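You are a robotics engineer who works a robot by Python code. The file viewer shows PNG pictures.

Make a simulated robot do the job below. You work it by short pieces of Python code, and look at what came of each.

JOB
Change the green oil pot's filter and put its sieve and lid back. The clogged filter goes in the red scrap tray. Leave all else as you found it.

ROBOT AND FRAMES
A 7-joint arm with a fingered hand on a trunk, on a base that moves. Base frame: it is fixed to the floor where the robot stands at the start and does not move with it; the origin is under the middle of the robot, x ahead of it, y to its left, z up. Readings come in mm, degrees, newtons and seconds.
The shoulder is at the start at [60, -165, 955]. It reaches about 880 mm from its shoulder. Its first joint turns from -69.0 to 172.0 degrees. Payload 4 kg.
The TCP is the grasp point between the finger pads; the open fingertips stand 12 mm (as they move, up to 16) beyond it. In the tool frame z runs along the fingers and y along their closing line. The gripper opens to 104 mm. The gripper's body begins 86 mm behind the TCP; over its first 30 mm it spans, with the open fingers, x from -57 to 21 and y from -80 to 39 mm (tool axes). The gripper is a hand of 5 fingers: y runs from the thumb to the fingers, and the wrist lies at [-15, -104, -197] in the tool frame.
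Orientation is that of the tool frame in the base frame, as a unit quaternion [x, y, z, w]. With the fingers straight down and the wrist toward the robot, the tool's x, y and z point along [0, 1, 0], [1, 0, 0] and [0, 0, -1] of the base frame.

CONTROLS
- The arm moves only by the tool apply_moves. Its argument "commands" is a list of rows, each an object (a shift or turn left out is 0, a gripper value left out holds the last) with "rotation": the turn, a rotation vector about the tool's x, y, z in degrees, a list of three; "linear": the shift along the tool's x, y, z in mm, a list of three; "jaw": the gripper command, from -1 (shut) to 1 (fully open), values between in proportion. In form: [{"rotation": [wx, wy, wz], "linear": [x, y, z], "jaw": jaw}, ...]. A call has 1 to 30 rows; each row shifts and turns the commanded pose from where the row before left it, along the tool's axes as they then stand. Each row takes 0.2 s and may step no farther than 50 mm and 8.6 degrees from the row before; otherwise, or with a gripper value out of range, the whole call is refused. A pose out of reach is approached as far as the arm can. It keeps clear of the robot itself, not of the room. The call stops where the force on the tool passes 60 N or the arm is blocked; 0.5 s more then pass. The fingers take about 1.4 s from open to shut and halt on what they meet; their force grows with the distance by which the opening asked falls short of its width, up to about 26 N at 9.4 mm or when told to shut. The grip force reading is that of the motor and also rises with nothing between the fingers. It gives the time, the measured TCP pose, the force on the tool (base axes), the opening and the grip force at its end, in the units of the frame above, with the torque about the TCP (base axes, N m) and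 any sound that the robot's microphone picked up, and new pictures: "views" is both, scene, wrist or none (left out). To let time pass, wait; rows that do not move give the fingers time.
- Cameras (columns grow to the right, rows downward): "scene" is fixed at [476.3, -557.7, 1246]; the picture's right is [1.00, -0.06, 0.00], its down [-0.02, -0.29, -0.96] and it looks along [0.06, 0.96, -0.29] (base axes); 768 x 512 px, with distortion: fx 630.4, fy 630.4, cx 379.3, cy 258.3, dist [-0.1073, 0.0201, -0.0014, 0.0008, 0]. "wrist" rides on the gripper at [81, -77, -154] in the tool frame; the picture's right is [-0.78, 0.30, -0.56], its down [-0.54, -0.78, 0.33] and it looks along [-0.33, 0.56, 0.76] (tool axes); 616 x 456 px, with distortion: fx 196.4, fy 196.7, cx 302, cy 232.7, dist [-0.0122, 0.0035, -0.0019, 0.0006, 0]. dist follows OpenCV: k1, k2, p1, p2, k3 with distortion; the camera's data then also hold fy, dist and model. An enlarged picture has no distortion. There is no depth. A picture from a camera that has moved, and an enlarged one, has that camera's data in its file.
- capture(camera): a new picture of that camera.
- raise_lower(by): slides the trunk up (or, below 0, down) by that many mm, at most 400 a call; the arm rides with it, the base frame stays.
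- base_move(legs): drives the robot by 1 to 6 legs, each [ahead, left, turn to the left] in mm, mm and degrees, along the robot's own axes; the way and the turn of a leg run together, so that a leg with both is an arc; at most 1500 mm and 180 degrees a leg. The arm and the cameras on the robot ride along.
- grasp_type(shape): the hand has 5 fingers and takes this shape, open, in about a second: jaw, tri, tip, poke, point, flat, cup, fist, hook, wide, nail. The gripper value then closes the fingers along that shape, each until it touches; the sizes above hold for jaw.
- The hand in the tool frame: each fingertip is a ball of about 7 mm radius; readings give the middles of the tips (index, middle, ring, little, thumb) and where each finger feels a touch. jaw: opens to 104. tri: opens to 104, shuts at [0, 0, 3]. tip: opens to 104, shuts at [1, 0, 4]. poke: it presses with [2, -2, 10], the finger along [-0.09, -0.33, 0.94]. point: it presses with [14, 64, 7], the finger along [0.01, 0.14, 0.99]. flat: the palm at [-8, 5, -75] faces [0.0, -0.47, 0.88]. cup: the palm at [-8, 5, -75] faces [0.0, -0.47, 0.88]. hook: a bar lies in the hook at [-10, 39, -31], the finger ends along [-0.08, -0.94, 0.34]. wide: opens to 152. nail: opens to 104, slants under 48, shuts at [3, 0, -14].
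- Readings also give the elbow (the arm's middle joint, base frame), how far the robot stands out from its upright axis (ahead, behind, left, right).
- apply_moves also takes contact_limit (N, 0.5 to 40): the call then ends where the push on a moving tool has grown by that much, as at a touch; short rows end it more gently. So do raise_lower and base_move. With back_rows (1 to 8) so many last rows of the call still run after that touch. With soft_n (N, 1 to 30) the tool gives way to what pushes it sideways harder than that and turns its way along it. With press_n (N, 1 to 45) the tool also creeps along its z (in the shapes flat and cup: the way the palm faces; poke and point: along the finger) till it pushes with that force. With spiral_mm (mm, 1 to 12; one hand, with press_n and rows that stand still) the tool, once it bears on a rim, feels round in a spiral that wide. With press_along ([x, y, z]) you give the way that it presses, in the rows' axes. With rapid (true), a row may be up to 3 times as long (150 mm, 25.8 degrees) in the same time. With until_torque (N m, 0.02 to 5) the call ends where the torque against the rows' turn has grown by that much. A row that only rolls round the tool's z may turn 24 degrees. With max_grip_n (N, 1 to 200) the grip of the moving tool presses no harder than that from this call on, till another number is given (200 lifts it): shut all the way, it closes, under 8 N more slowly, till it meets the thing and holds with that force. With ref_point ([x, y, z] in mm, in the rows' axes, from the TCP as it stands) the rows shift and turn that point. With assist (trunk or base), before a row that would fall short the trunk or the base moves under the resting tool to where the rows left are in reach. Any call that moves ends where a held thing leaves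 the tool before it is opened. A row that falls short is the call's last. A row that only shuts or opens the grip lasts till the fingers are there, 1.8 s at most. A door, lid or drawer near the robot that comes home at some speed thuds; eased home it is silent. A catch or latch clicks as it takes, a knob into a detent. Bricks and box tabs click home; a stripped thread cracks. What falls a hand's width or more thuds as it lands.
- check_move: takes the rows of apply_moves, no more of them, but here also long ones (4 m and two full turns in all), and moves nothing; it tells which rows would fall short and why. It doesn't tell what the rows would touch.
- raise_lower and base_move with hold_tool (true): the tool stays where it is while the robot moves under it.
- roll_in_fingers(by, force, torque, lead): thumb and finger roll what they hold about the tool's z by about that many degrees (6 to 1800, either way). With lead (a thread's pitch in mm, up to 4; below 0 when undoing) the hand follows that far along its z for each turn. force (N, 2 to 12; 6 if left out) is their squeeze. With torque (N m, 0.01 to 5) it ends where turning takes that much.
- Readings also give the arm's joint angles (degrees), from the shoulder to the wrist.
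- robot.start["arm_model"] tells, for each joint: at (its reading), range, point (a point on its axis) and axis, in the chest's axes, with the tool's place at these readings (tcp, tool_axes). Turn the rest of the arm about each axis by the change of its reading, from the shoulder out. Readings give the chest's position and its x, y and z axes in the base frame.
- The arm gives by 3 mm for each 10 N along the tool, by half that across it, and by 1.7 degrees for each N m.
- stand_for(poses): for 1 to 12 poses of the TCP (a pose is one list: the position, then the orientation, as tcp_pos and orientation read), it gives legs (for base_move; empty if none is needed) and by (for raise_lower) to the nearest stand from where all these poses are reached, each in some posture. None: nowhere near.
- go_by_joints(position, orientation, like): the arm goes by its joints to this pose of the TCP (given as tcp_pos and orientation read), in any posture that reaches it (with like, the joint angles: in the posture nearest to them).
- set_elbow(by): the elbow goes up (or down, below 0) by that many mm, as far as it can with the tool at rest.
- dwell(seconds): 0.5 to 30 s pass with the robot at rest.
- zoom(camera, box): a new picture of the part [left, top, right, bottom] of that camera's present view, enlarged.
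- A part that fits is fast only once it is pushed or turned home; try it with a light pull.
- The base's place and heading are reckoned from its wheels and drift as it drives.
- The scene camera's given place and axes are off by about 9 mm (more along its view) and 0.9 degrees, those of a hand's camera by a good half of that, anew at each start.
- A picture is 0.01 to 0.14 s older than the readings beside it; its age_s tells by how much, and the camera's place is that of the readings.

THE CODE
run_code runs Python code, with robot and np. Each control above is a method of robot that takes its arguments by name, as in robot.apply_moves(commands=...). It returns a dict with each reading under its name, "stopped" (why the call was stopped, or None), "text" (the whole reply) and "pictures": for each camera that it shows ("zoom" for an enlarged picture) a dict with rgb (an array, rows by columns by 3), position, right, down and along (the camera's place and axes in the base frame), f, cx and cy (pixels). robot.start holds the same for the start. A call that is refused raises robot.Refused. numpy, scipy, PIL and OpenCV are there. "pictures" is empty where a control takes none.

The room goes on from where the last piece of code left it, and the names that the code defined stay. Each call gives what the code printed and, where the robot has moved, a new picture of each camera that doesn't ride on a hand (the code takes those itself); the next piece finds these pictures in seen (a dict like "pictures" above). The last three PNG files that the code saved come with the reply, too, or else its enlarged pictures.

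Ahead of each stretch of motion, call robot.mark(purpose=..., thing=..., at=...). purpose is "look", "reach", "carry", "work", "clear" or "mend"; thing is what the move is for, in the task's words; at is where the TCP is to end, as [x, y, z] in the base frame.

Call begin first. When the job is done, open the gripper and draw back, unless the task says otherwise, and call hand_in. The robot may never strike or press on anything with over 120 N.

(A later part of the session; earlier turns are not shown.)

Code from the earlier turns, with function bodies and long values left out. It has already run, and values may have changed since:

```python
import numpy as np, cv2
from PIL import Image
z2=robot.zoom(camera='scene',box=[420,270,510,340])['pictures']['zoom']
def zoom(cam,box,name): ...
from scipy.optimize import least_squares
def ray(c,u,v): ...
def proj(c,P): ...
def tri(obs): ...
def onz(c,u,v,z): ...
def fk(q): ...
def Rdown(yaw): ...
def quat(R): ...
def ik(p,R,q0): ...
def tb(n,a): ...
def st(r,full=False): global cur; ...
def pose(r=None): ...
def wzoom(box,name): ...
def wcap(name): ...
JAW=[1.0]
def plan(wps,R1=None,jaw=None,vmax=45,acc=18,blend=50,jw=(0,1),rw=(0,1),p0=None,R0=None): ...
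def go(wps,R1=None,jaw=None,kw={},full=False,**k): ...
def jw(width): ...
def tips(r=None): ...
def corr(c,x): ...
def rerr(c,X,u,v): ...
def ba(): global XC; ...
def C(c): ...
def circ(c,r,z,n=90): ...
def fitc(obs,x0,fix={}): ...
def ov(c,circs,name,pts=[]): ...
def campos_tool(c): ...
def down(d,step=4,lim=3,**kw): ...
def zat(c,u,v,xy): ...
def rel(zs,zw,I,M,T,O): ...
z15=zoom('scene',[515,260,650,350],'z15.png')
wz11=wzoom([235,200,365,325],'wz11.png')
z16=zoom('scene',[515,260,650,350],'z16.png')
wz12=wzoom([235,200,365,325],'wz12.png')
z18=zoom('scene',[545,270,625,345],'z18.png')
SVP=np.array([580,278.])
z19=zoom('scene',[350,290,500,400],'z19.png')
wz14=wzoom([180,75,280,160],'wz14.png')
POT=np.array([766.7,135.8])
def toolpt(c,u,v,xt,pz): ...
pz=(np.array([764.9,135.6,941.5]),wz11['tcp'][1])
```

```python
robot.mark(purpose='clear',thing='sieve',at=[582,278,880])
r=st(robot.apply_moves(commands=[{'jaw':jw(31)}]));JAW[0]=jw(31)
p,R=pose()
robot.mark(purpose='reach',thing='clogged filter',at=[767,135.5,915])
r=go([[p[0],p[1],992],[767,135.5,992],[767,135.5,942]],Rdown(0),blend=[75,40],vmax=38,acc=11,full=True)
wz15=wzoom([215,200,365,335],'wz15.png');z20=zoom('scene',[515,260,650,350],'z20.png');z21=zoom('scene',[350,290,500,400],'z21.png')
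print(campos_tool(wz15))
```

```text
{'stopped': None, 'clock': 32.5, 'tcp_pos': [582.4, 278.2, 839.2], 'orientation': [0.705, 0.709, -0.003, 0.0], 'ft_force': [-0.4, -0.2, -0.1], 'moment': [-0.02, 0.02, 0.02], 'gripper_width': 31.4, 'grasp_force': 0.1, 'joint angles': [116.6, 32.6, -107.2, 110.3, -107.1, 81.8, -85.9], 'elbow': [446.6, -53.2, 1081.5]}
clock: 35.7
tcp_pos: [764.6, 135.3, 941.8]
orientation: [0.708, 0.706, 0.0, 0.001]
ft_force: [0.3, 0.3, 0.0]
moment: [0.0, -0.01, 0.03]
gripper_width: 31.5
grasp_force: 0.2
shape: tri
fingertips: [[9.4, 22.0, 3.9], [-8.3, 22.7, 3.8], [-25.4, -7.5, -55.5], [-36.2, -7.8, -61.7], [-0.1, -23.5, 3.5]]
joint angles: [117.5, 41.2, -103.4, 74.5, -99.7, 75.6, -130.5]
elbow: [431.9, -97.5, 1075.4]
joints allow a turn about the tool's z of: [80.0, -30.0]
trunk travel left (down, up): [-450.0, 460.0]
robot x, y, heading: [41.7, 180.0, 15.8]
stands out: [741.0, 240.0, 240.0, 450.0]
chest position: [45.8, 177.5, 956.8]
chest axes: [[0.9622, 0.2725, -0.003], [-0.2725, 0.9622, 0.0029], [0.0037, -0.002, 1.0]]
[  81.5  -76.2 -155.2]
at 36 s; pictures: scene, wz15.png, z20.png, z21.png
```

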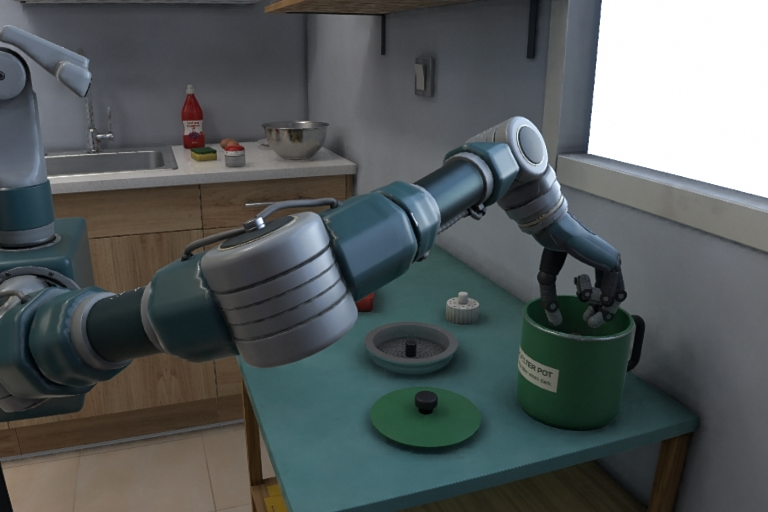

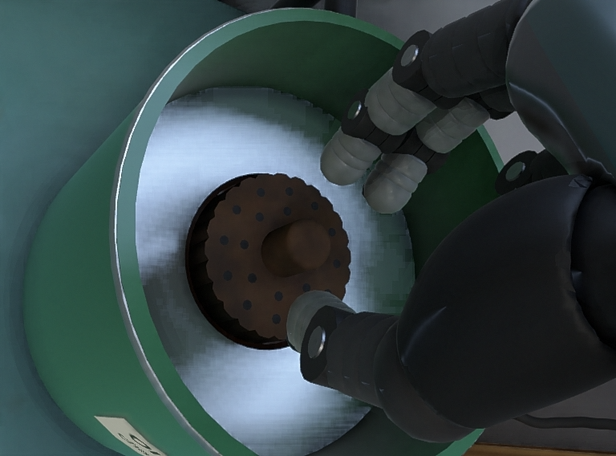

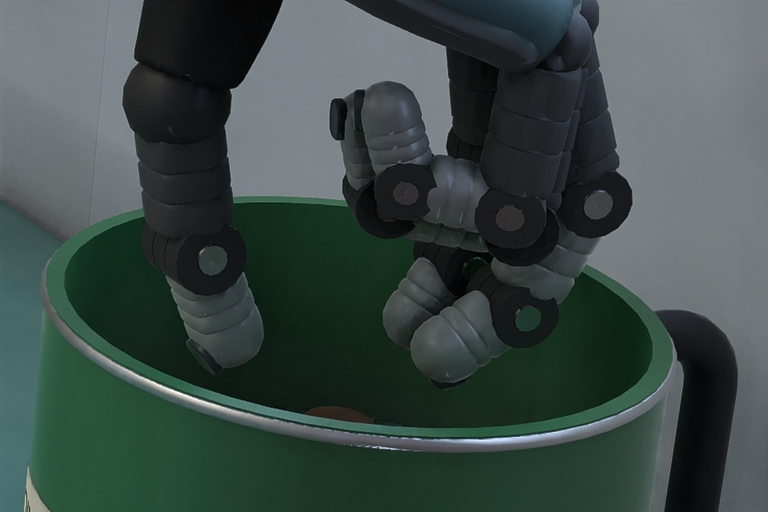

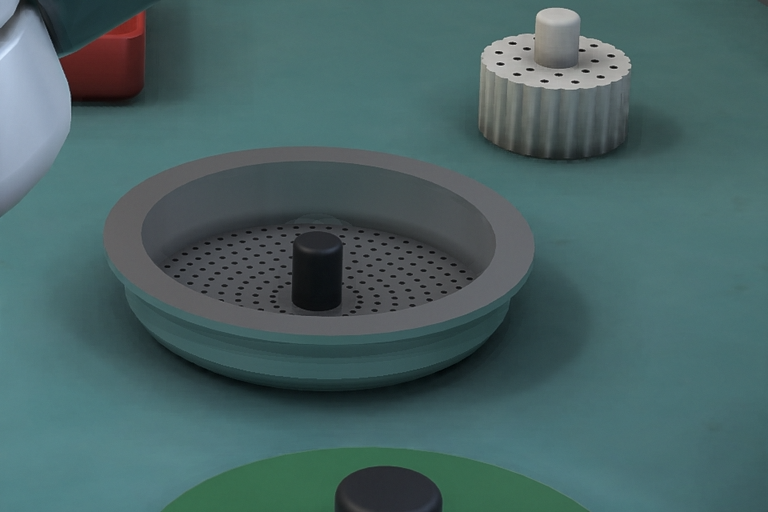

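```python
wz16=wzoom([250,240,325,310],'wz16.png')
im=wz16['rgb'].astype(float);im=(255*(im/255)**0.5).astype(np.uint8);Image.fromarray(im).save('wz16b.png')
O=rel(z20,wz15,(414,319,344,160),(444,350,387,190),(230,336,311,317),(338,418,309,244))
```

```text
I (array([786.1, 144. , 938.4]), [0.9, 0.9])
M (array([786. , 126.7, 938.4]), [0.6, 0.6])
T (array([740.8, 136.5, 937.9]), [0.1, 0.1])
O (array([767.1, 135.4, 918. ]), [0.2, 0.2])
tips seen - read [-0.7  0.1  0.2]  object in reading frame [767.8 135.3 917.8]  tcp [764.6 135.3 941.8]
at 36 s; pictures: wz16.png, wz16b.png
```

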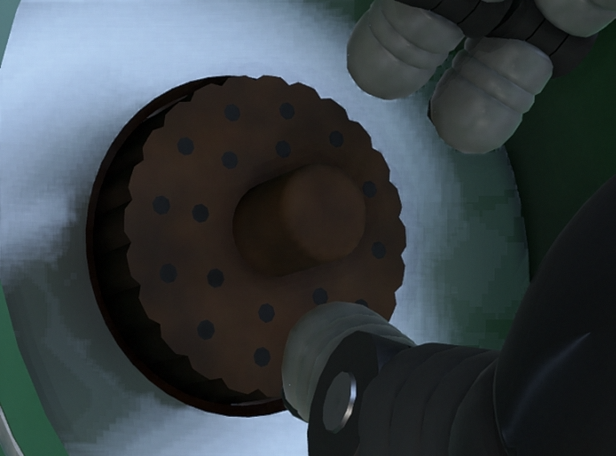

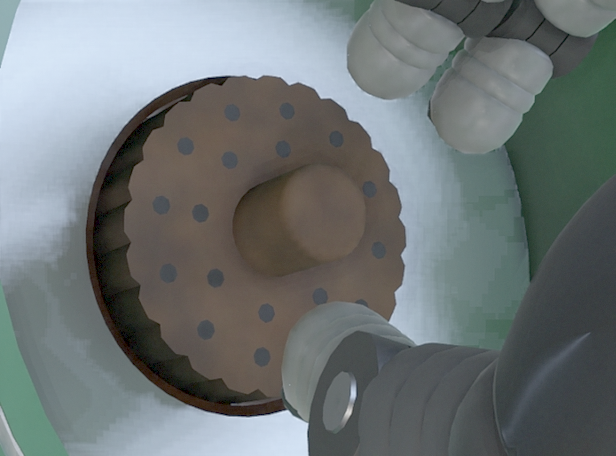

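```python
r=go([[767.3,135.2,930],[767.3,135.2,914.8]],vmax=10,acc=5,blend=10)
wz17=wzoom([250,225,345,315],'wz17.png');z22=zoom('scene',[515,260,650,350],'z22.png')
print(campos_tool(wz17))
im=wz17['rgb'].astype(float);im=(255*(im/255)**0.6).astype(np.uint8);Image.fromarray(im).save('wz17.png')
```

```text
{'stopped': None, 'clock': 36.9, 'tcp_pos': [768.3, 133.9, 914.8], 'orientation': [0.708, 0.706, 0.0, 0.001], 'ft_force': [0.2, 0.0, -0.1], 'moment': [0.02, 0.0, -0.02], 'gripper_width': 31.5, 'grasp_force': 0.0, 'joint angles': [115.3, 42.0, -104.0, 76.0, -101.4, 73.3, -128.9], 'elbow': [437.4, -102.7, 1069.5]}
[  83.3  -77.2 -154.5]
at 37 s; pictures: scene, z22.png, wz17.png
```

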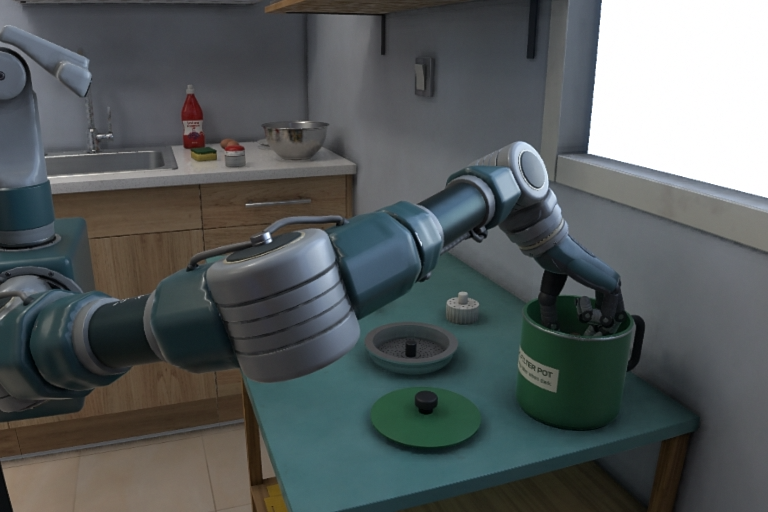

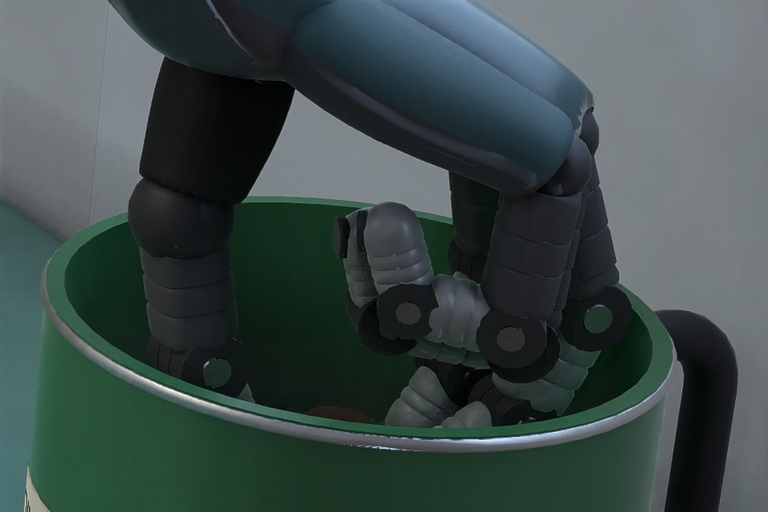

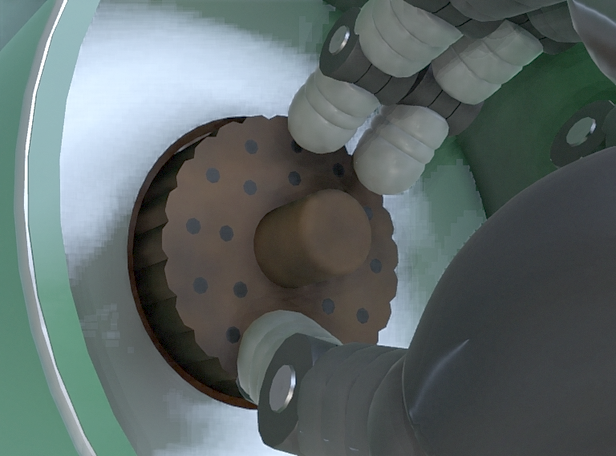

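```python
r=st(robot.apply_moves(commands=[{'linear':[0,0.8,0],'jaw':jw(24)},{'jaw':-1},{'jaw':-1}],max_grip_n=15),True);JAW[0]=-1
G_old=pose()
def bright(c,name,g=.6):
    Image.fromarray((255*(c['rgb']/255.)**g).astype(np.uint8)).save(name)
wz18=wzoom([250,225,345,315],'wz18.png');bright(wz18,'wz18.png');print(campos_tool(wz18),wz18['position'])
robot.mark(purpose='work',thing='clogged filter',at=[768,135,940])
r=down(-24,step=3,lim=9);print(r['text'])
wz19=wzoom([250,225,345,315],'wz19.png');bright(wz19,'wz19.png');z23=zoom('scene',[500,260,680,440],'z23.png')
```

```text
clock: 39.5
tcp_pos: [767.6, 134.1, 914.3]
orientation: [0.708, 0.706, -0.001, 0.001]
ft_force: [-0.4, -0.2, 0.1]
mean force: [-0.48, -0.31, 0.53]
moment: [-0.01, 0.01, 0.01]
gripper_width: 9.5
grasp_force: 11.8
shape: tri
fingertips: [[10.9, 9.2, 3.2], [-9.3, 9.2, 3.3], [-25.6, -6.8, -61.8], [-35.6, -7.2, -67.4], [-0.5, -12.0, 2.0]]
touch: [[6.0, 6.7, 4.7], [-5.5, 5.9, 4.4], -, -, [0.8, -7.7, 2.5]]
joint angles: [115.2, 41.9, -104.0, 75.7, -101.4, 73.3, -129.1]
elbow: [437.4, -102.7, 1069.5]
joints allow a turn about the tool's z of: [90.0, -30.0]
trunk travel left (down, up): [-450.0, 460.0]
robot x, y, heading: [41.7, 180.0, 15.8]
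stands out: [735.0, 240.0, 240.0, 454.0]
chest position: [45.6, 177.5, 956.8]
chest axes: [[0.9622, 0.2724, -0.0029], [-0.2724, 0.9622, 0.0028], [0.0036, -0.002, 1.0]]
[  81.9  -75.1 -155.5] [ 692.7  216.7 1069.6]
{'stopped': None, 'clock': 41.6, 'tcp_pos': [768.4, 134.7, 938.8], 'orientation': [0.708, 0.706, 0.0, 0.001], 'ft_force': [-0.4, -0.6, -0.5], 'moment': [0.02, 0.02, 0.02], 'gripper_width': 7.8, 'grasp_force': 15.7, 'joint angles': [116.7, 40.9, -102.9, 73.6, -100.1, 75.3, -131.0], 'elbow': [434.2, -96.7, 1077.9]}
clock: 41.6
tcp_pos: [768.4, 134.7, 938.8]
orientation: [0.708, 0.706, 0.0, 0.001]
ft_force: [-0.4, -0.6, -0.5]
moment: [0.02, 0.02, 0.02]
gripper_width: 7.8
grasp_force: 15.7
shape: tri
fingertips: [[9.1, 11.2, 3.7], [-9.3, 8.9, 3.8], [-25.9, -5.4, -66.7], [-37.3, -5.0, -70.7], [1.2, -12.3, 2.8]]
touch: [[6.1, 6.5, 4.5], [-4.6, 5.7, 6.6], -, -, [1.2, -6.8, 3.0]]
joint angles: [116.7, 40.9, -102.9, 73.6, -100.1, 75.3, -131.0]
elbow: [434.2, -96.7, 1077.9]
joints allow a turn about the tool's z of: [80.0, -30.0]
trunk travel left (down, up): [-450.0, 460.0]
robot x, y, heading: [41.7, 180.0, 15.8]
stands out: [735.0, 240.0, 240.0, 449.0]
chest position: [45.8, 177.5, 956.8]
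chest axes: [[0.9622, 0.2725, -0.0031], [-0.2724, 0.9622, 0.0028], [0.0037, -0.0019, 1.0]]
at 42 s; pictures: scene, wz18.png, wz19.png, z23.png
```

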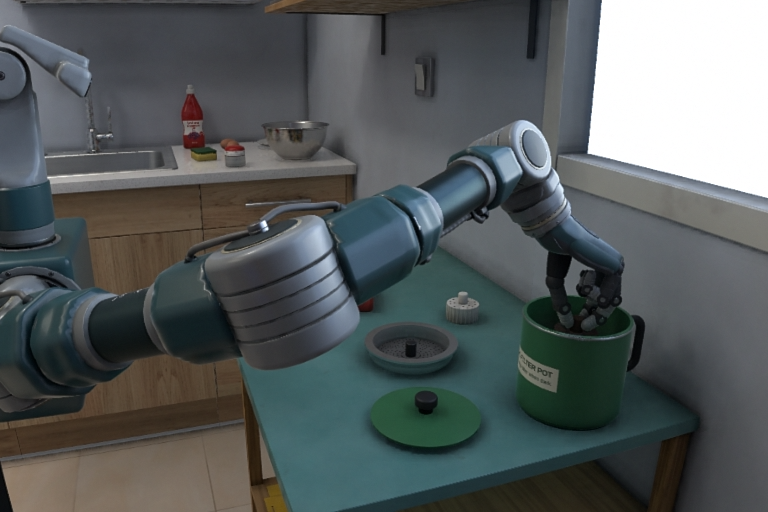

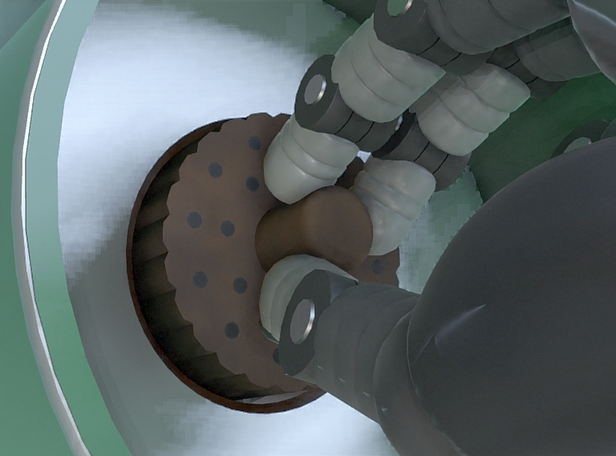

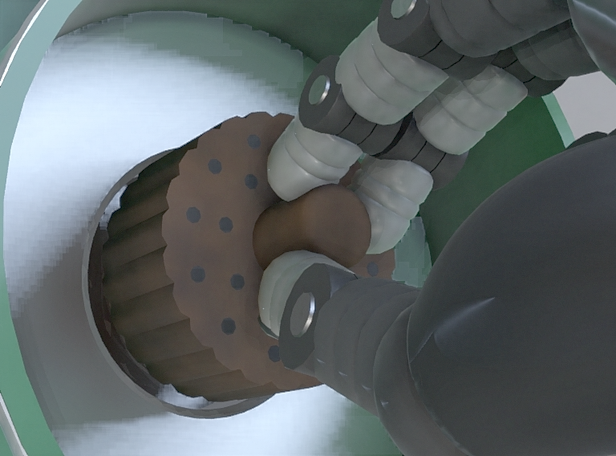

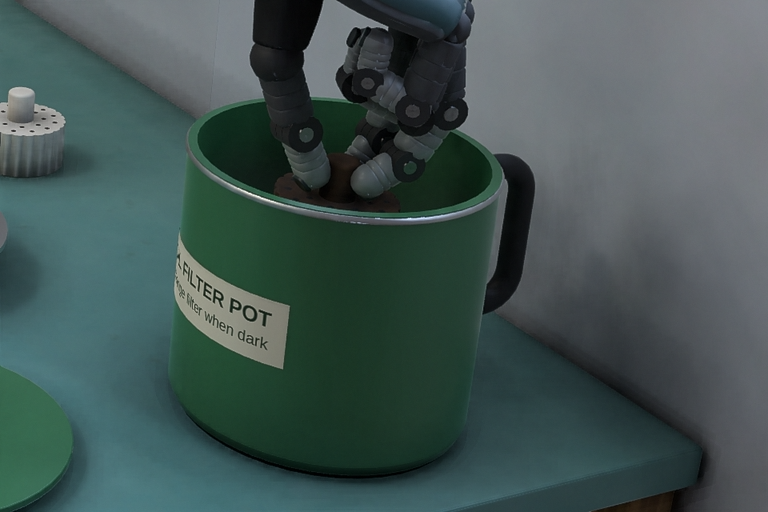

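```python
TR=np.array([480,499.])
robot.mark(purpose='carry',thing='clogged filter',at=[480,499,866])
p,R=pose()
wps=[[p[0],p[1],1030],[*TR,975],[*TR,882]]
rows=plan(wps,blend=[40,65],vmax=44,acc=12);print(len(rows),robot.check_move(commands=rows)['text'])
r=go(wps,blend=[40,65],vmax=44,acc=12)
w6=wcap('w6.png');wz20=wzoom([210,195,370,345],'wz20.png')
```

```text
18 every row is in reach
fingertips at the last pose, as now bent (base frame): [[492.0, 508.0, 878.0], [490.0, 490.0, 878.0], [475.0, 474.0, 948.0], [475.0, 462.0, 953.0], [469.0, 500.0, 878.0]]
{'stopped': None, 'clock': 46.3, 'tcp_pos': [481.7, 498.1, 881.0], 'orientation': [0.708, 0.706, 0.002, -0.001], 'ft_force': [0.4, 0.3, -0.7], 'moment': [0.0, 0.02, -0.03], 'gripper_width': 7.8, 'grasp_force': 15.2, 'joint angles': [115.1, -4.9, -95.7, 84.2, -100.5, 93.7, -76.8], 'elbow': [427.2, 166.5, 1096.7]}
at 46 s; pictures: scene, w6.png, wz20.png
```

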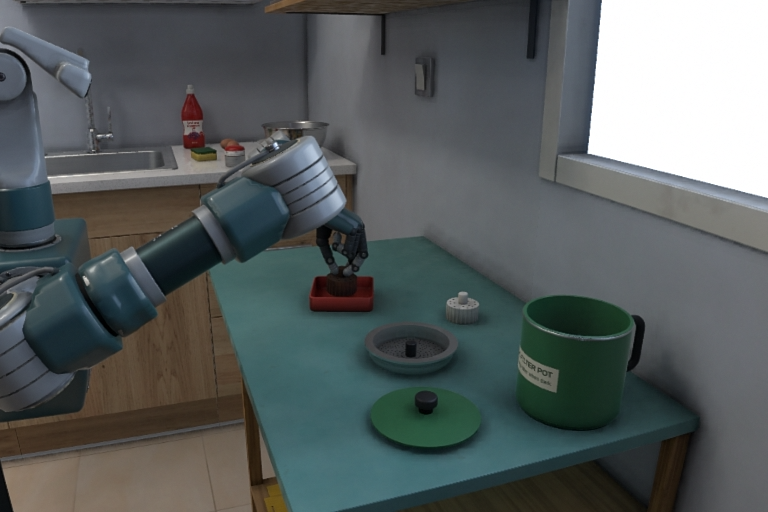

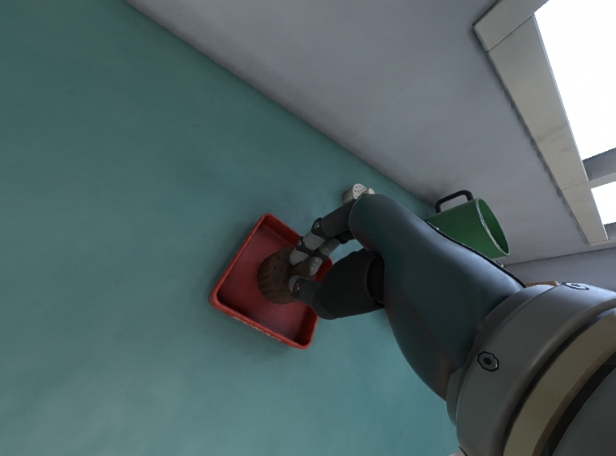

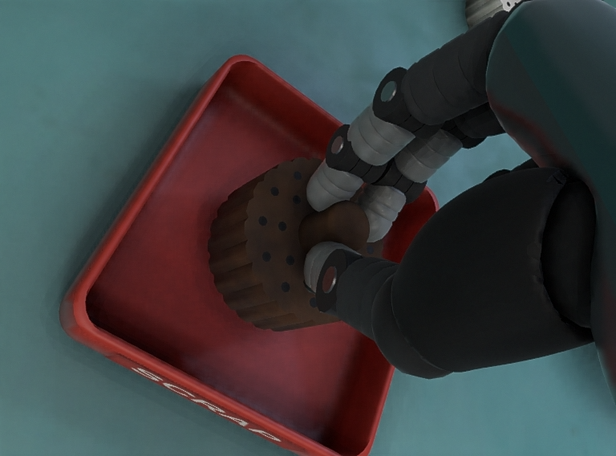

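```python
r=down(22,step=3.3,lim=2.5)
assert r['stopped'] and r['tcp_pos'][2]<870
robot.mark(purpose='clear',thing='clogged filter',at=[481,498,900])
r=st(robot.apply_moves(commands=[{'jaw':jw(32)}]));JAW[0]=jw(32)
p,R=pose()
robot.mark(purpose='reach',thing='fresh filter',at=[680.5,416.7,862.5])
r=go([[p[0],p[1],925],[680.5,416.7,925],[680.5,416.7,886]],Rdown(0),blend=[38,38],vmax=36,acc=11,full=True)
wz21=wzoom([235,215,345,325],'wz21.png');z24=zoom('scene',[415,250,520,330],'z24.png');z25=zoom('scene',[295,260,395,326],'z25.png')
print(campos_tool(wz21))
```

```text
{'stopped': "stopped in row 6: the force on the tool changed by as much as was asked; the commanded pose now lies on the row's line, as far along as the tool got", 'clock': 48.1, 'tcp_pos': [480.6, 499.3, 867.7], 'orientation': [0.708, 0.706, 0.002, -0.001], 'ft_force': [-1.0, 0.3, 0.3], 'moment': [0.0, -0.01, 0.03], 'gripper_width': 7.8, 'grasp_force': 15.1, 'joint angles': [111.1, -4.9, -93.5, 84.8, -104.7, 96.1, -76.4], 'elbow': [433.9, 170.5, 1075.1]}
{'stopped': None, 'clock': 49.7, 'tcp_pos': [481.6, 499.4, 867.5], 'orientation': [0.708, 0.706, 0.002, -0.001], 'ft_force': [0.5, 0.1, 0.2], 'moment': [0.0, -0.06, -0.03], 'gripper_width': 31.7, 'grasp_force': 0.0, 'joint angles': [111.1, -4.7, -93.5, 85.1, -104.7, 96.0, -76.3], 'elbow': [434.7, 171.2, 1078.5]}
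clock: 53.1
tcp_pos: [679.9, 417.6, 887.4]
orientation: [0.709, 0.706, -0.001, 0.003]
ft_force: [-0.1, -0.5, -0.2]
moment: [0.01, -0.01, 0.01]
gripper_width: 31.8
grasp_force: 0.2
shape: tri
fingertips: [[8.9, 22.6, 4.2], [-9.4, 22.8, 4.4], [-24.4, -7.0, -54.0], [-35.4, -8.2, -61.7], [-1.1, -24.3, 2.4]]
joint angles: [108.0, 7.2, -96.3, 65.6, -108.2, 83.7, -105.3]
elbow: [463.0, 100.1, 1056.4]
joints allow a turn about the tool's z of: [50.0, -50.0]
trunk travel left (down, up): [-451.0, 459.0]
robot x, y, heading: [41.7, 180.0, 15.8]
stands out: [736.0, 240.0, 240.0, 260.0]
chest position: [45.6, 180.4, 956.3]
chest axes: [[0.9622, 0.2725, -0.0034], [-0.2725, 0.9622, 0.0009], [0.0035, 0.0001, 1.0]]
[  82.3  -78.3 -153.4]
at 53 s; pictures: scene, wz21.png, z24.png, z25.png
```

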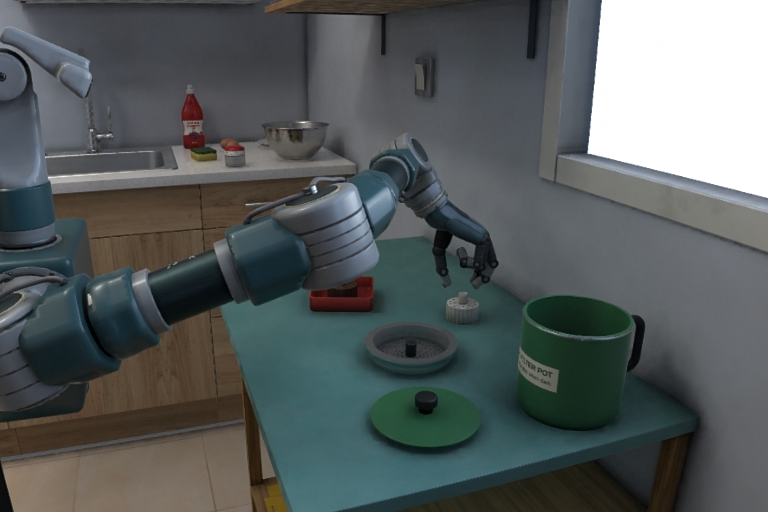

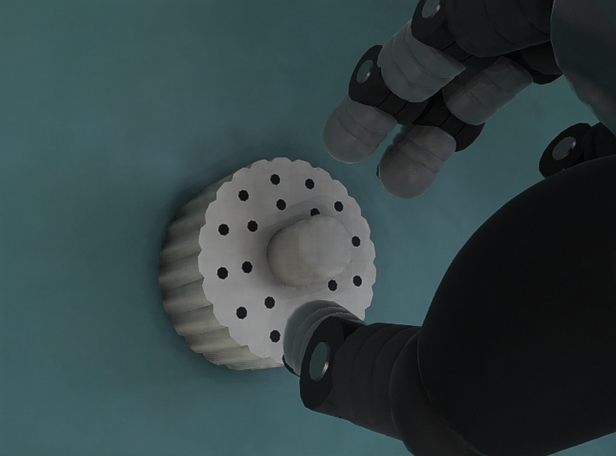

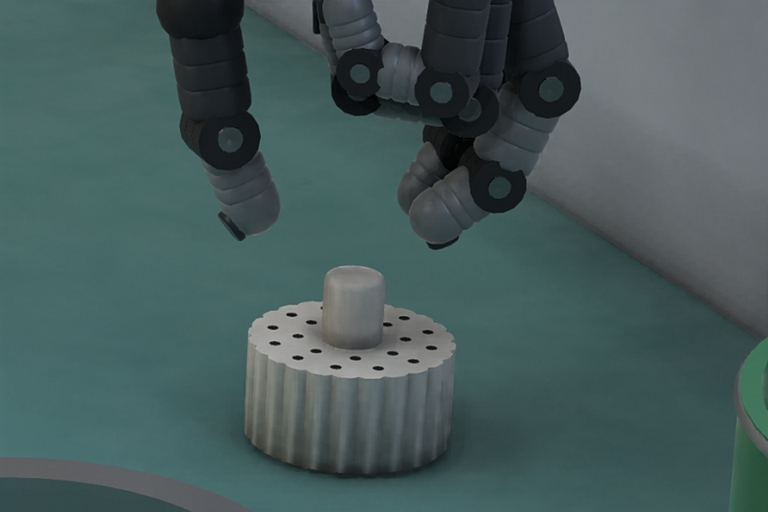

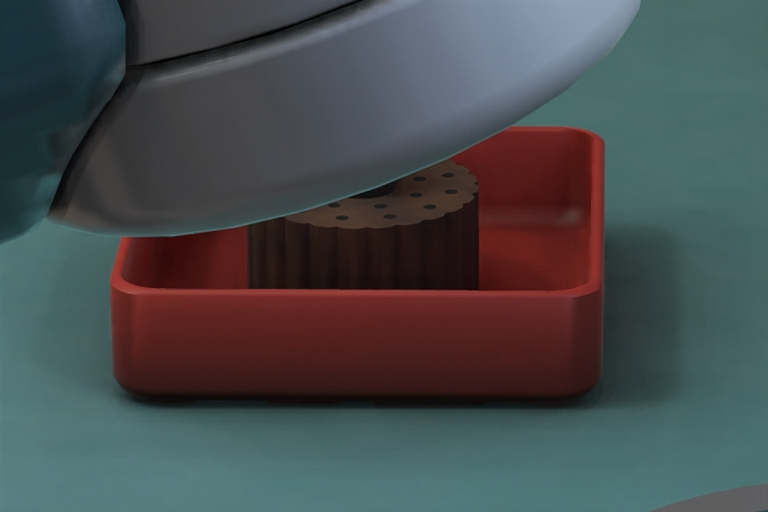

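```python
O=rel(z24,wz21,(424,194,351,134),(436,216,408,168),(252,207,314,335),(354,274,323,243))
print('old grasp: seen stem top 918.0, cam z',wz18['position'][2],' cam now',wz21['position'])
```

```text
I (array([699.8, 427.7, 883. ]), [0.0, 0.0])
M (array([699.8, 410.1, 883.6]), [0.4, 0.4])
T (array([652.6, 419.4, 883. ]), [0.2, 0.2])
O (array([679.8, 416.1, 865.1]), [0.2, 0.2])
tips seen - read [-2.9  2.  -0.5]  object in reading frame [682.7 414.  865.7]  tcp [679.9 417.6 887.4]
old grasp: seen stem top 918.0, cam z 1069.6  cam now [ 601.5  501.1 1040.1]
at 53 s; pictures: none, as the robot has not moved
```

```python
r=go([[682.4,414.5,876],[682.4,414.5,862.7]],vmax=10,acc=5,blend=8)
wz22=wzoom([250,225,345,315],'wz22.png');z26=zoom('scene',[415,265,520,335],'z26.png')
print(campos_tool(wz22))
```

```text
{'stopped': None, 'clock': 54.3, 'tcp_pos': [680.5, 413.9, 861.6], 'orientation': [0.708, 0.706, 0.0, 0.003], 'ft_force': [-0.7, 0.8, 0.8], 'moment': [0.01, 0.04, 0.04], 'gripper_width': 31.8, 'grasp_force': 0.1, 'joint angles': [106.1, 8.3, -97.5, 67.7, -109.8, 82.0, -103.5], 'elbow': [467.6, 95.9, 1048.6]}
[  82.6  -76.8 -155.1]
at 54 s; pictures: scene, wz22.png, z26.png
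```

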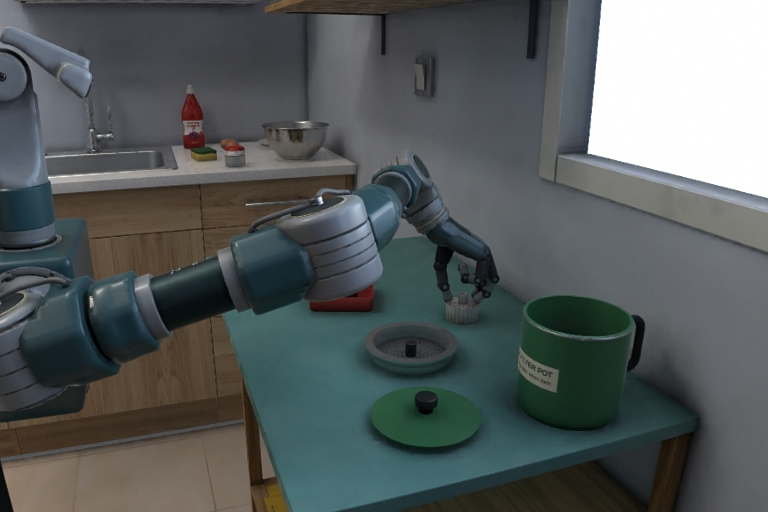

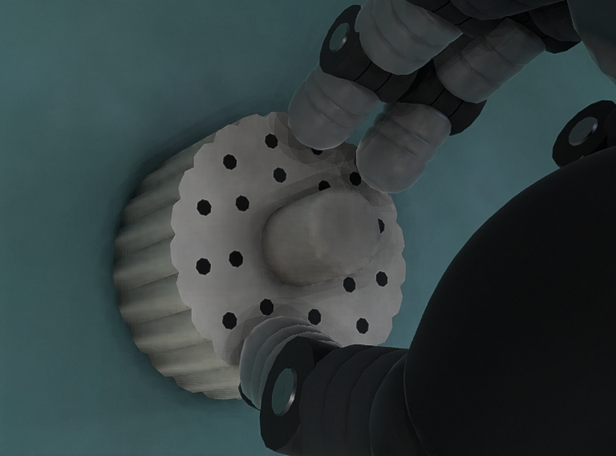

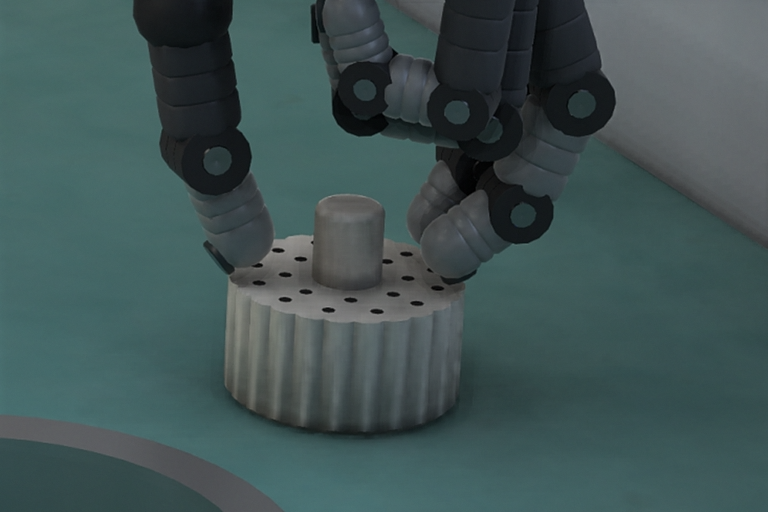

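```python
r=st(robot.apply_moves(commands=[{'linear':[-0.5,0.8,-0.5],'jaw':jw(24)},{'jaw':-1},{'jaw':-1}],max_grip_n=15),True);JAW[0]=-1
G_new=pose()
wz23=wzoom([250,225,345,315],'wz23.png');z27=zoom('scene',[415,265,520,335],'z27.png')
print(campos_tool(wz23),wz23['position'])
```

```text
clock: 56.2
tcp_pos: [682.3, 413.6, 862.7]
orientation: [0.709, 0.706, 0.0, 0.003]
ft_force: [-0.9, 0.2, -0.6]
mean force: [0.26, 0.18, 0.45]
moment: [-0.01, 0.01, -0.01]
gripper_width: 9.2
grasp_force: 10.3
shape: tri
fingertips: [[9.0, 8.7, 4.0], [-8.5, 11.2, 4.1], [-25.5, -6.8, -59.2], [-36.1, -7.6, -64.8], [0.4, -13.4, 2.6]]
touch: [[4.4, 5.3, 3.8], [-6.6, 6.2, 3.5], -, -, [-0.2, -7.9, 3.0]]
joint angles: [106.1, 8.3, -97.5, 67.4, -109.7, 82.0, -103.7]
elbow: [465.4, 95.9, 1045.3]
joints allow a turn about the tool's z of: [50.0, -50.0]
trunk travel left (down, up): [-451.0, 459.0]
robot x, y, heading: [41.7, 180.0, 15.8]
stands out: [729.0, 240.0, 240.0, 267.0]
chest position: [45.7, 180.3, 956.3]
chest axes: [[0.9622, 0.2724, -0.0034], [-0.2724, 0.9622, 0.001], [0.0035, -0.0001, 1.0]]
[  80.1  -77.1 -155.5] [ 604.9  494.7 1017.5]
at 56 s; pictures: scene, wz23.png, z27.png
```

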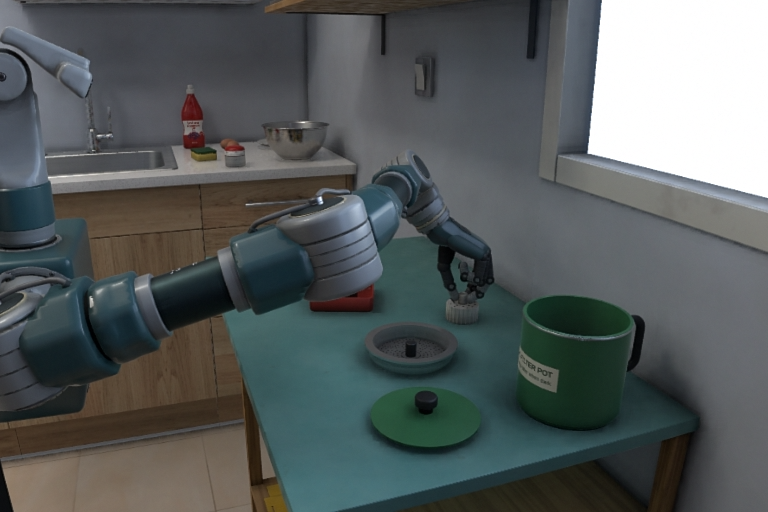

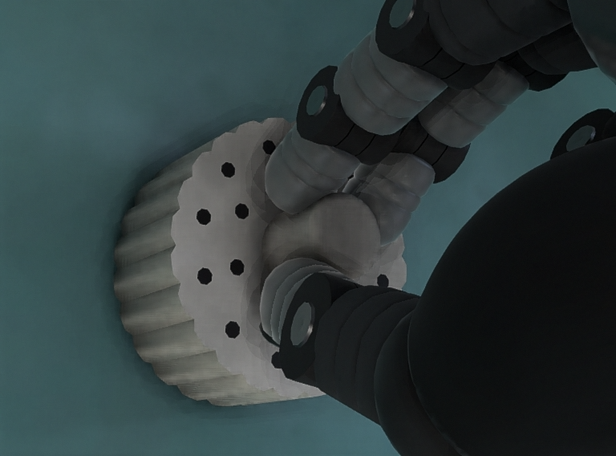

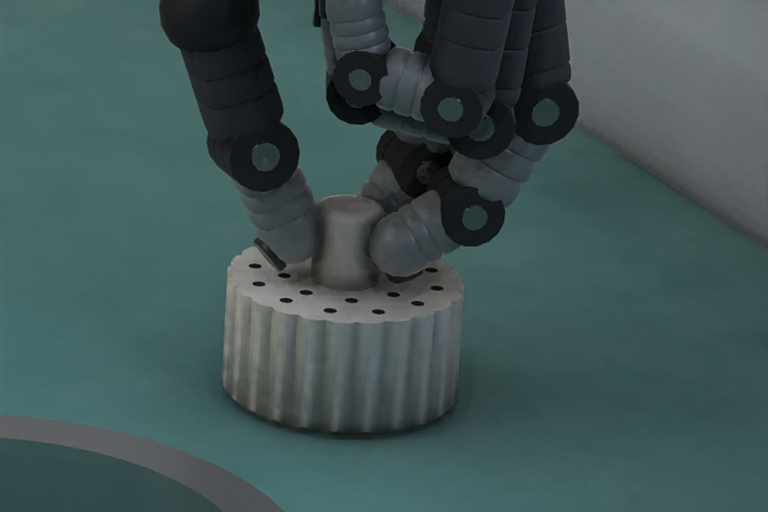

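```python
robot.mark(purpose='carry',thing='fresh filter',at=[768,135,914])
p,R=pose()
wps=[[p[0],p[1],1020],[768,134.8,1020],[768,134.8,992]]
r=go(wps,Rdown(0),blend=[110,28],vmax=40,acc=10,full=True)
wz24=wzoom([210,220,350,335],'wz24.png');z28=zoom('scene',[515,260,650,350],'z28.png')
print(campos_tool(wz24),wz24['position'])
```

```text
clock: 59.8
tcp_pos: [768.6, 133.2, 991.3]
orientation: [0.705, 0.71, 0.0, 0.001]
ft_force: [0.1, 0.0, -0.3]
moment: [-0.03, 0.03, 0.02]
gripper_width: 8.5
grasp_force: 10.3
shape: tri
fingertips: [[9.0, 7.8, 4.5], [-9.4, 10.9, 3.7], [-24.7, -5.5, -65.4], [-37.1, -4.9, -69.9], [0.4, -12.1, 2.1]]
touch: [[4.6, 4.4, 4.4], [-6.6, 7.7, 4.3], -, -, [-0.9, -8.1, 3.3]]
joint angles: [115.3, 38.4, -91.7, 67.3, -103.0, 83.6, -137.0]
elbow: [441.6, -81.1, 1075.9]
joints allow a turn about the tool's z of: [70.0, -30.0]
trunk travel left (down, up): [-451.0, 459.0]
robot x, y, heading: [41.7, 180.0, 15.8]
stands out: [735.0, 240.0, 240.0, 429.0]
chest position: [46.0, 177.3, 955.7]
chest axes: [[0.9621, 0.2725, -0.0031], [-0.2725, 0.9622, 0.0027], [0.0037, -0.0018, 1.0]]
[  84.1  -77.  -155.3] [ 690.8  217.  1146.4]
at 60 s; pictures: scene, wz24.png, z28.png
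```

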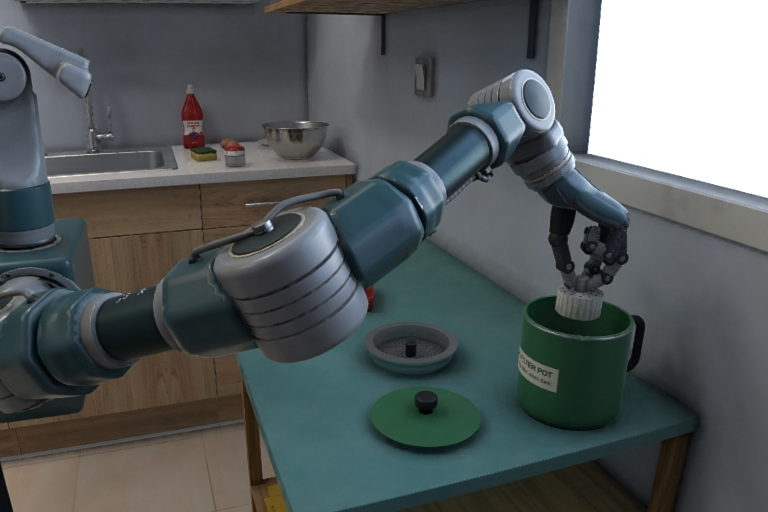

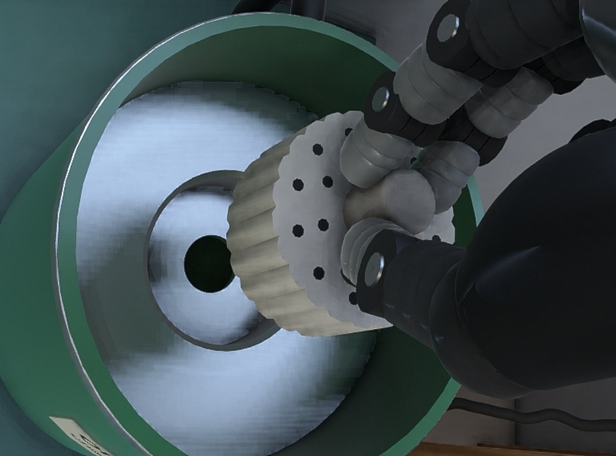

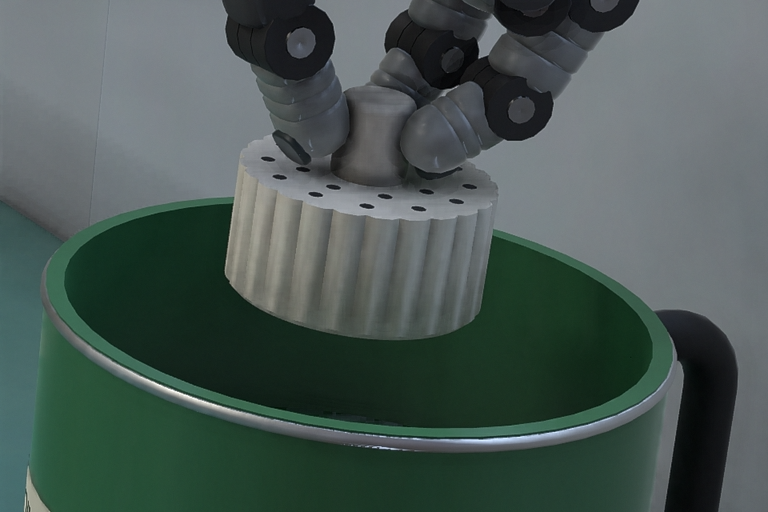

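```python
def circ3(c,ax,r,n=720):
    ax=ax/np.linalg.norm(ax);u=np.cross([0,1,0],ax);u/=np.linalg.norm(u);v=np.cross(ax,u)
    t=np.linspace(0,2*np.pi,n);return c+r*(np.outer(np.cos(t),u)+np.outer(np.sin(t),v))
def sdist(q,p):
    d=np.linalg.norm(q-p,axis=1);i=int(np.argmin(d[:-1]));t=q[i+1]-q[i-1 if i else -2];t/=np.linalg.norm(t)
    e=p-q[i];return t[0]*e[1]-t[1]*e[0]
def fitbody(obs,x0,tilt=True):
    # obs: (cam, dz, r, pts)
    def f(x):
        ax=np.array([np.radians(x[3]),np.radians(x[4]),1.]);o=[]
        for c,dz,r,pts in obs:
            c=C(c);q=proj(c,circ3(x[:3]+ax*dz,ax,r));sc=np.linalg.norm(x[:3]-c['position'])/c['f']
            o+=[sdist(q,np.array(p,float))*sc for p in pts]
        return np.r_[o,x[3:]*(0.01 if tilt else 100)]
    s=least_squares(f,np.r_[x0,0,0].astype(float),diff_step=None,x_scale=1,method='trf');print(np.round(s.x,1),'rms',round(float(np.sqrt(np.mean(s.fun**2))),2));return s.x
def ov3(c,x,cs,name):
    im=(255*(c['rgb']/255.)**.7).astype(np.uint8).copy();cc=C(c);ax=np.array([np.radians(x[3]),np.radians(x[4]),1.])
    for dz,r in cs:
        for p in proj(cc,circ3(x[:3]+ax*dz,ax,r,70)): cv2.circle(im,(int(round(p[0])),int(round(p[1]))),1,(255,0,0),-1)
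    Image.fromarray(im).save(name)
xf=fitbody([(z28,27.5,26.8,[(240,155),(258,140),(255,183),(300,204),(365,219),(430,220),(485,209),(497,186)]),(z28,0,26.8,[(225,272),(260,305),(320,330),(390,339),(450,331),(481,310)]),
 (wz24,27.5,26.8,[(273,210),(280,162),(305,127),(340,112),(282,260),(310,300),(345,322),(455,235)]),(wz24,0,26.8,[(227,240),(237,185),(245,290),(280,325),(310,336)])],[767,135,948])
print('on table');xt=fitbody([(z27,27.5,26.8,[(226,272),(240,253),(245,304),(290,317),(350,324),(420,320),(455,306),(465,290)]),(z27,0,26.8,[(223,385),(260,418),(330,432),(400,429),(445,413)]),
 (wz23,27.5,26.8,[(171,240),(182,185),(215,140),(270,118),(183,300),(220,355),(270,385),(407,270)]),(wz23,0,26.8,[(114,270),(127,210),(125,325),(165,378),(225,405)])],[680,416,820])
print('pot rim');xp=fitbody([(z28,0,61.9,[(65,280),(100,232),(170,208),(230,203),(520,246),(600,285),(652,345),(610,400),(520,424),(440,428),(300,414),(180,378),(95,328)]),(wz24,0,61.9,[(76,250),(90,160),(130,92),(200,38),(280,25),(350,45),(95,350),(150,440),(474,225),(420,420)])],[767,135,945.5])
ov3(z28,xf,[(0,26.8),(27.5,26.8),(45.5,8)],'o1.png');ov3(wz24,xf,[(0,26.8),(27.5,26.8),(45.5,8)],'o2.png')
for zz in (880,884,888,892):
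    print(zz,fitc([(wz24,[(148,260),(155,218),(180,184),(220,170),(160,305),(190,340),(230,351),(270,339)])],[767,135,zz,29],fix={2:zz})[0])
for zz in (868,872,876):print(zz,fitc([(wz24,[(184,264),(192,244),(210,235),(192,285),(210,293),(230,284)])],[767,135,zz,9],fix={2:zz})[0])
```

```text
[766.5 134.5 949.5   0.8  -0. ] rms 0.46
on table
[680.2 411.5 821.8  -0.4  -0.9] rms 0.88
pot rim
[766.5 135.9 945.2  -0.   -0.2] rms 0.88
880 [771.1 130.5 880.   31.4]
884 [769.9 131.8 884.   31. ]
888 [768.8 133.1 888.   30.5]
892 [767.5 134.4 892.   30. ]
868 [767.9 133.7 868.   10.2]
872 [766.8 134.9 872.   10.1]
876 [765.7 136.1 876.    9.9]
at 60 s; pictures: o1.png, o2.png
```

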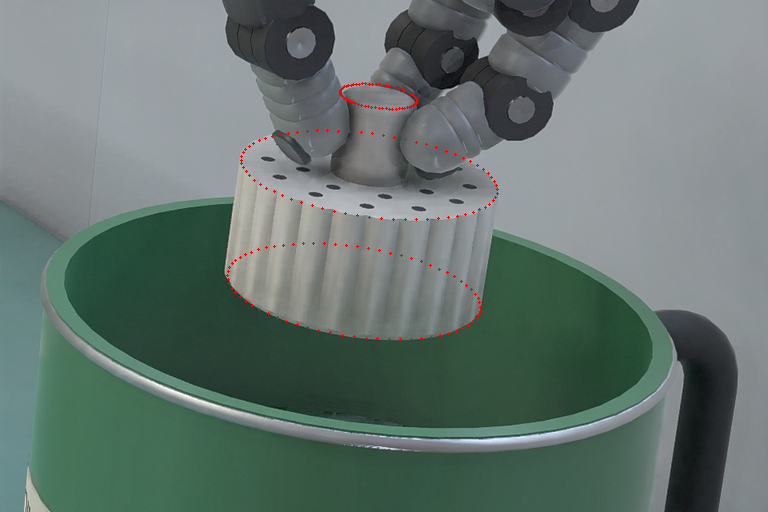

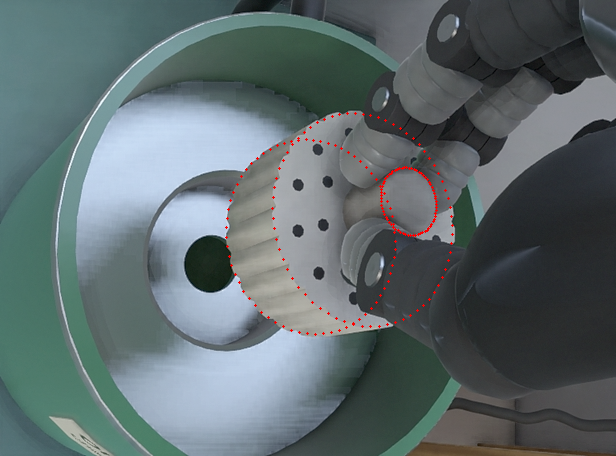

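```python
p,R=pose()
r=go([p+[0.3,0.9,-52]],vmax=16,acc=6)
wz25=wzoom([240,225,345,320],'wz25.png');z29=zoom('scene',[515,260,650,350],'z29.png')
print(campos_tool(wz25),wz25['position'],wz19['position'])
```

```text
{'stopped': None, 'clock': 61.4, 'tcp_pos': [769.3, 136.1, 939.5], 'orientation': [0.705, 0.71, 0.0, 0.0], 'ft_force': [0.4, 0.1, -1.1], 'moment': [0.01, 0.01, -0.02], 'gripper_width': 8.5, 'grasp_force': 10.5, 'joint angles': [111.1, 41.2, -92.9, 73.1, -105.4, 79.8, -132.8], 'elbow': [443.4, -95.0, 1053.5]}
[  82.2  -75.7 -154.6] [ 693.   217.8 1094.1] [ 692.2  216.6 1092.7]
at 61 s; pictures: scene, wz25.png, z29.png
```

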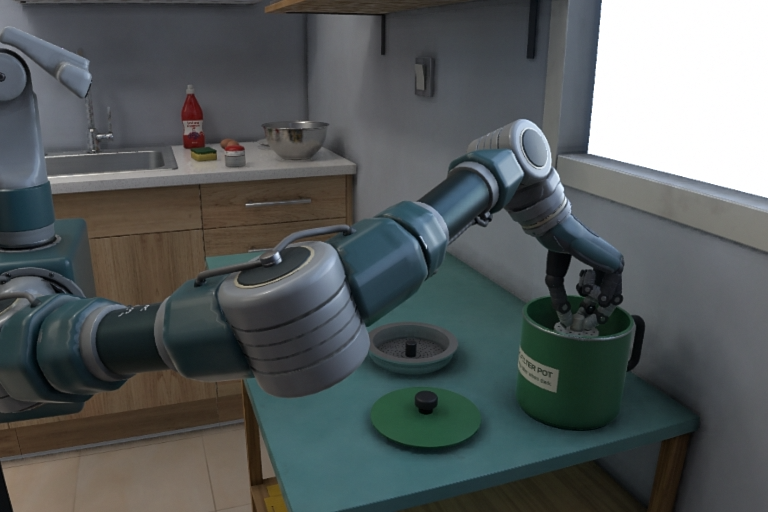

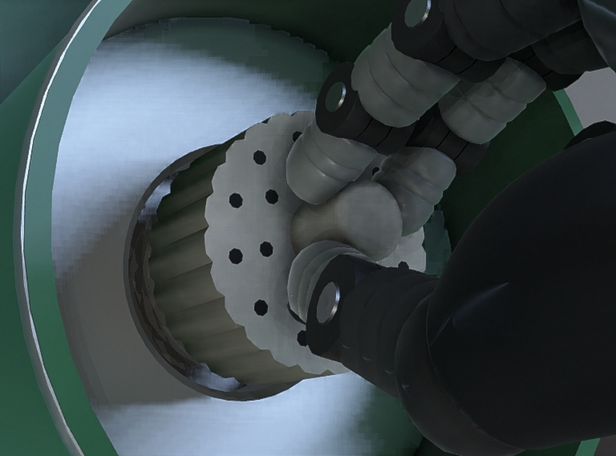

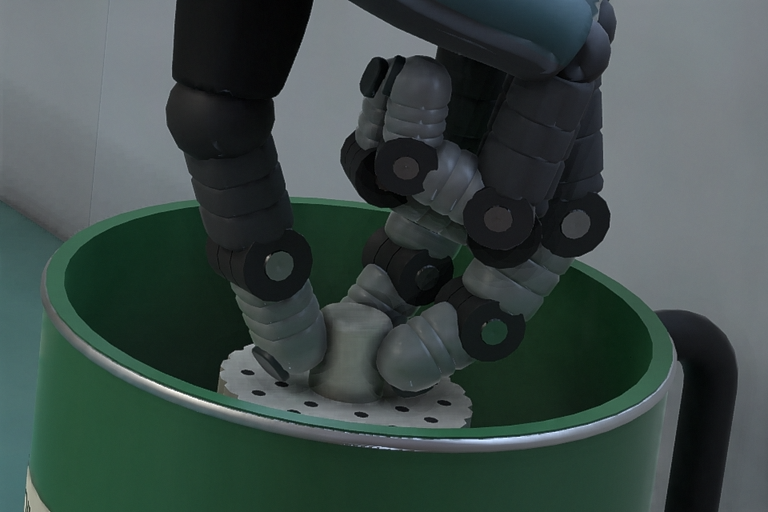

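```python
xf=fitbody([(z29,27.5,26.8,[(220,375),(232,352),(250,344),(468,398),(472,412)]),(z29,45.5,0.1,[]),
 (wz25,27.5,26.8,[(205,230),(215,172),(245,128),(290,111),(217,295),(252,345),(300,370),(426,262)]),(wz25,0,26.8,[(148,255),(160,200),(160,315),(200,365)])],[767,135,898],tilt=False)
for zz in (890,893,896):print(zz,fitc([(wz25,[(123,265),(135,207),(170,162),(215,145),(135,325),(175,380),(240,401),(295,388)])],[767,135,zz,29],fix={2:zz})[0])
```

```text
[768.3 135.9 898.7   0.    0. ] rms 0.5
890 [768.1 134.4 890.   30.2]
893 [767.  135.6 893.   29.7]
896 [765.9 136.9 896.   29.3]
at 61 s; pictures: none, as the robot has not moved
```

```python
robot.mark(purpose='work',thing='fresh filter',at=[768,136,914])
rows=[{'linear':[-0.2,-1.0,3]}]+[{'linear':[0,0,3]} for _ in range(9)]
r=st(robot.apply_moves(commands=rows,contact_limit=4),True)
wz26=wzoom([250,225,345,315],'wz26.png');z30=zoom('scene',[515,260,650,350],'z30.png')
print(campos_tool(wz26),wz26['position'],wz18['position'])
```

```text
clock: 64.2
tcp_pos: [768.5, 136.2, 913.8]
orientation: [0.705, 0.71, 0.0, 0.001]
ft_force: [0.5, 0.7, 1.4]
moment: [0.0, -0.04, 0.02]
gripper_width: 9.1
grasp_force: 12.9
shape: tri
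fingertips: [[8.3, 8.6, 3.6], [-10.2, 9.3, 2.7], [-24.2, -3.7, -65.9], [-37.1, -5.6, -70.8], [0.5, -12.8, 2.0]]
touch: [[4.8, 5.3, 4.6], [-5.9, 6.8, 4.2], -, -, [0.1, -7.1, 2.6]]
joint angles: [108.9, 42.7, -93.4, 75.6, -106.8, 77.7, -131.0]
elbow: [444.3, -102.0, 1040.6]
joints allow a turn about the tool's z of: [90.0, -30.0]
trunk travel left (down, up): [-451.0, 459.0]
robot x, y, heading: [41.7, 180.1, 15.8]
stands out: [736.0, 240.0, 240.0, 452.0]
chest position: [45.8, 177.4, 955.7]
chest axes: [[0.9621, 0.2726, -0.0029], [-0.2726, 0.9621, 0.0025], [0.0035, -0.0016, 1.0]]
stopped in row 10: the force on the tool changed by as much as was asked; the commanded pose now lies on the row's line, as far along as the tool got
[  80.3  -76.  -154.5] [ 691.7  216.2 1068.1] [ 692.7  216.7 1069.6]
at 64 s; pictures: scene, wz26.png, z30.png
```

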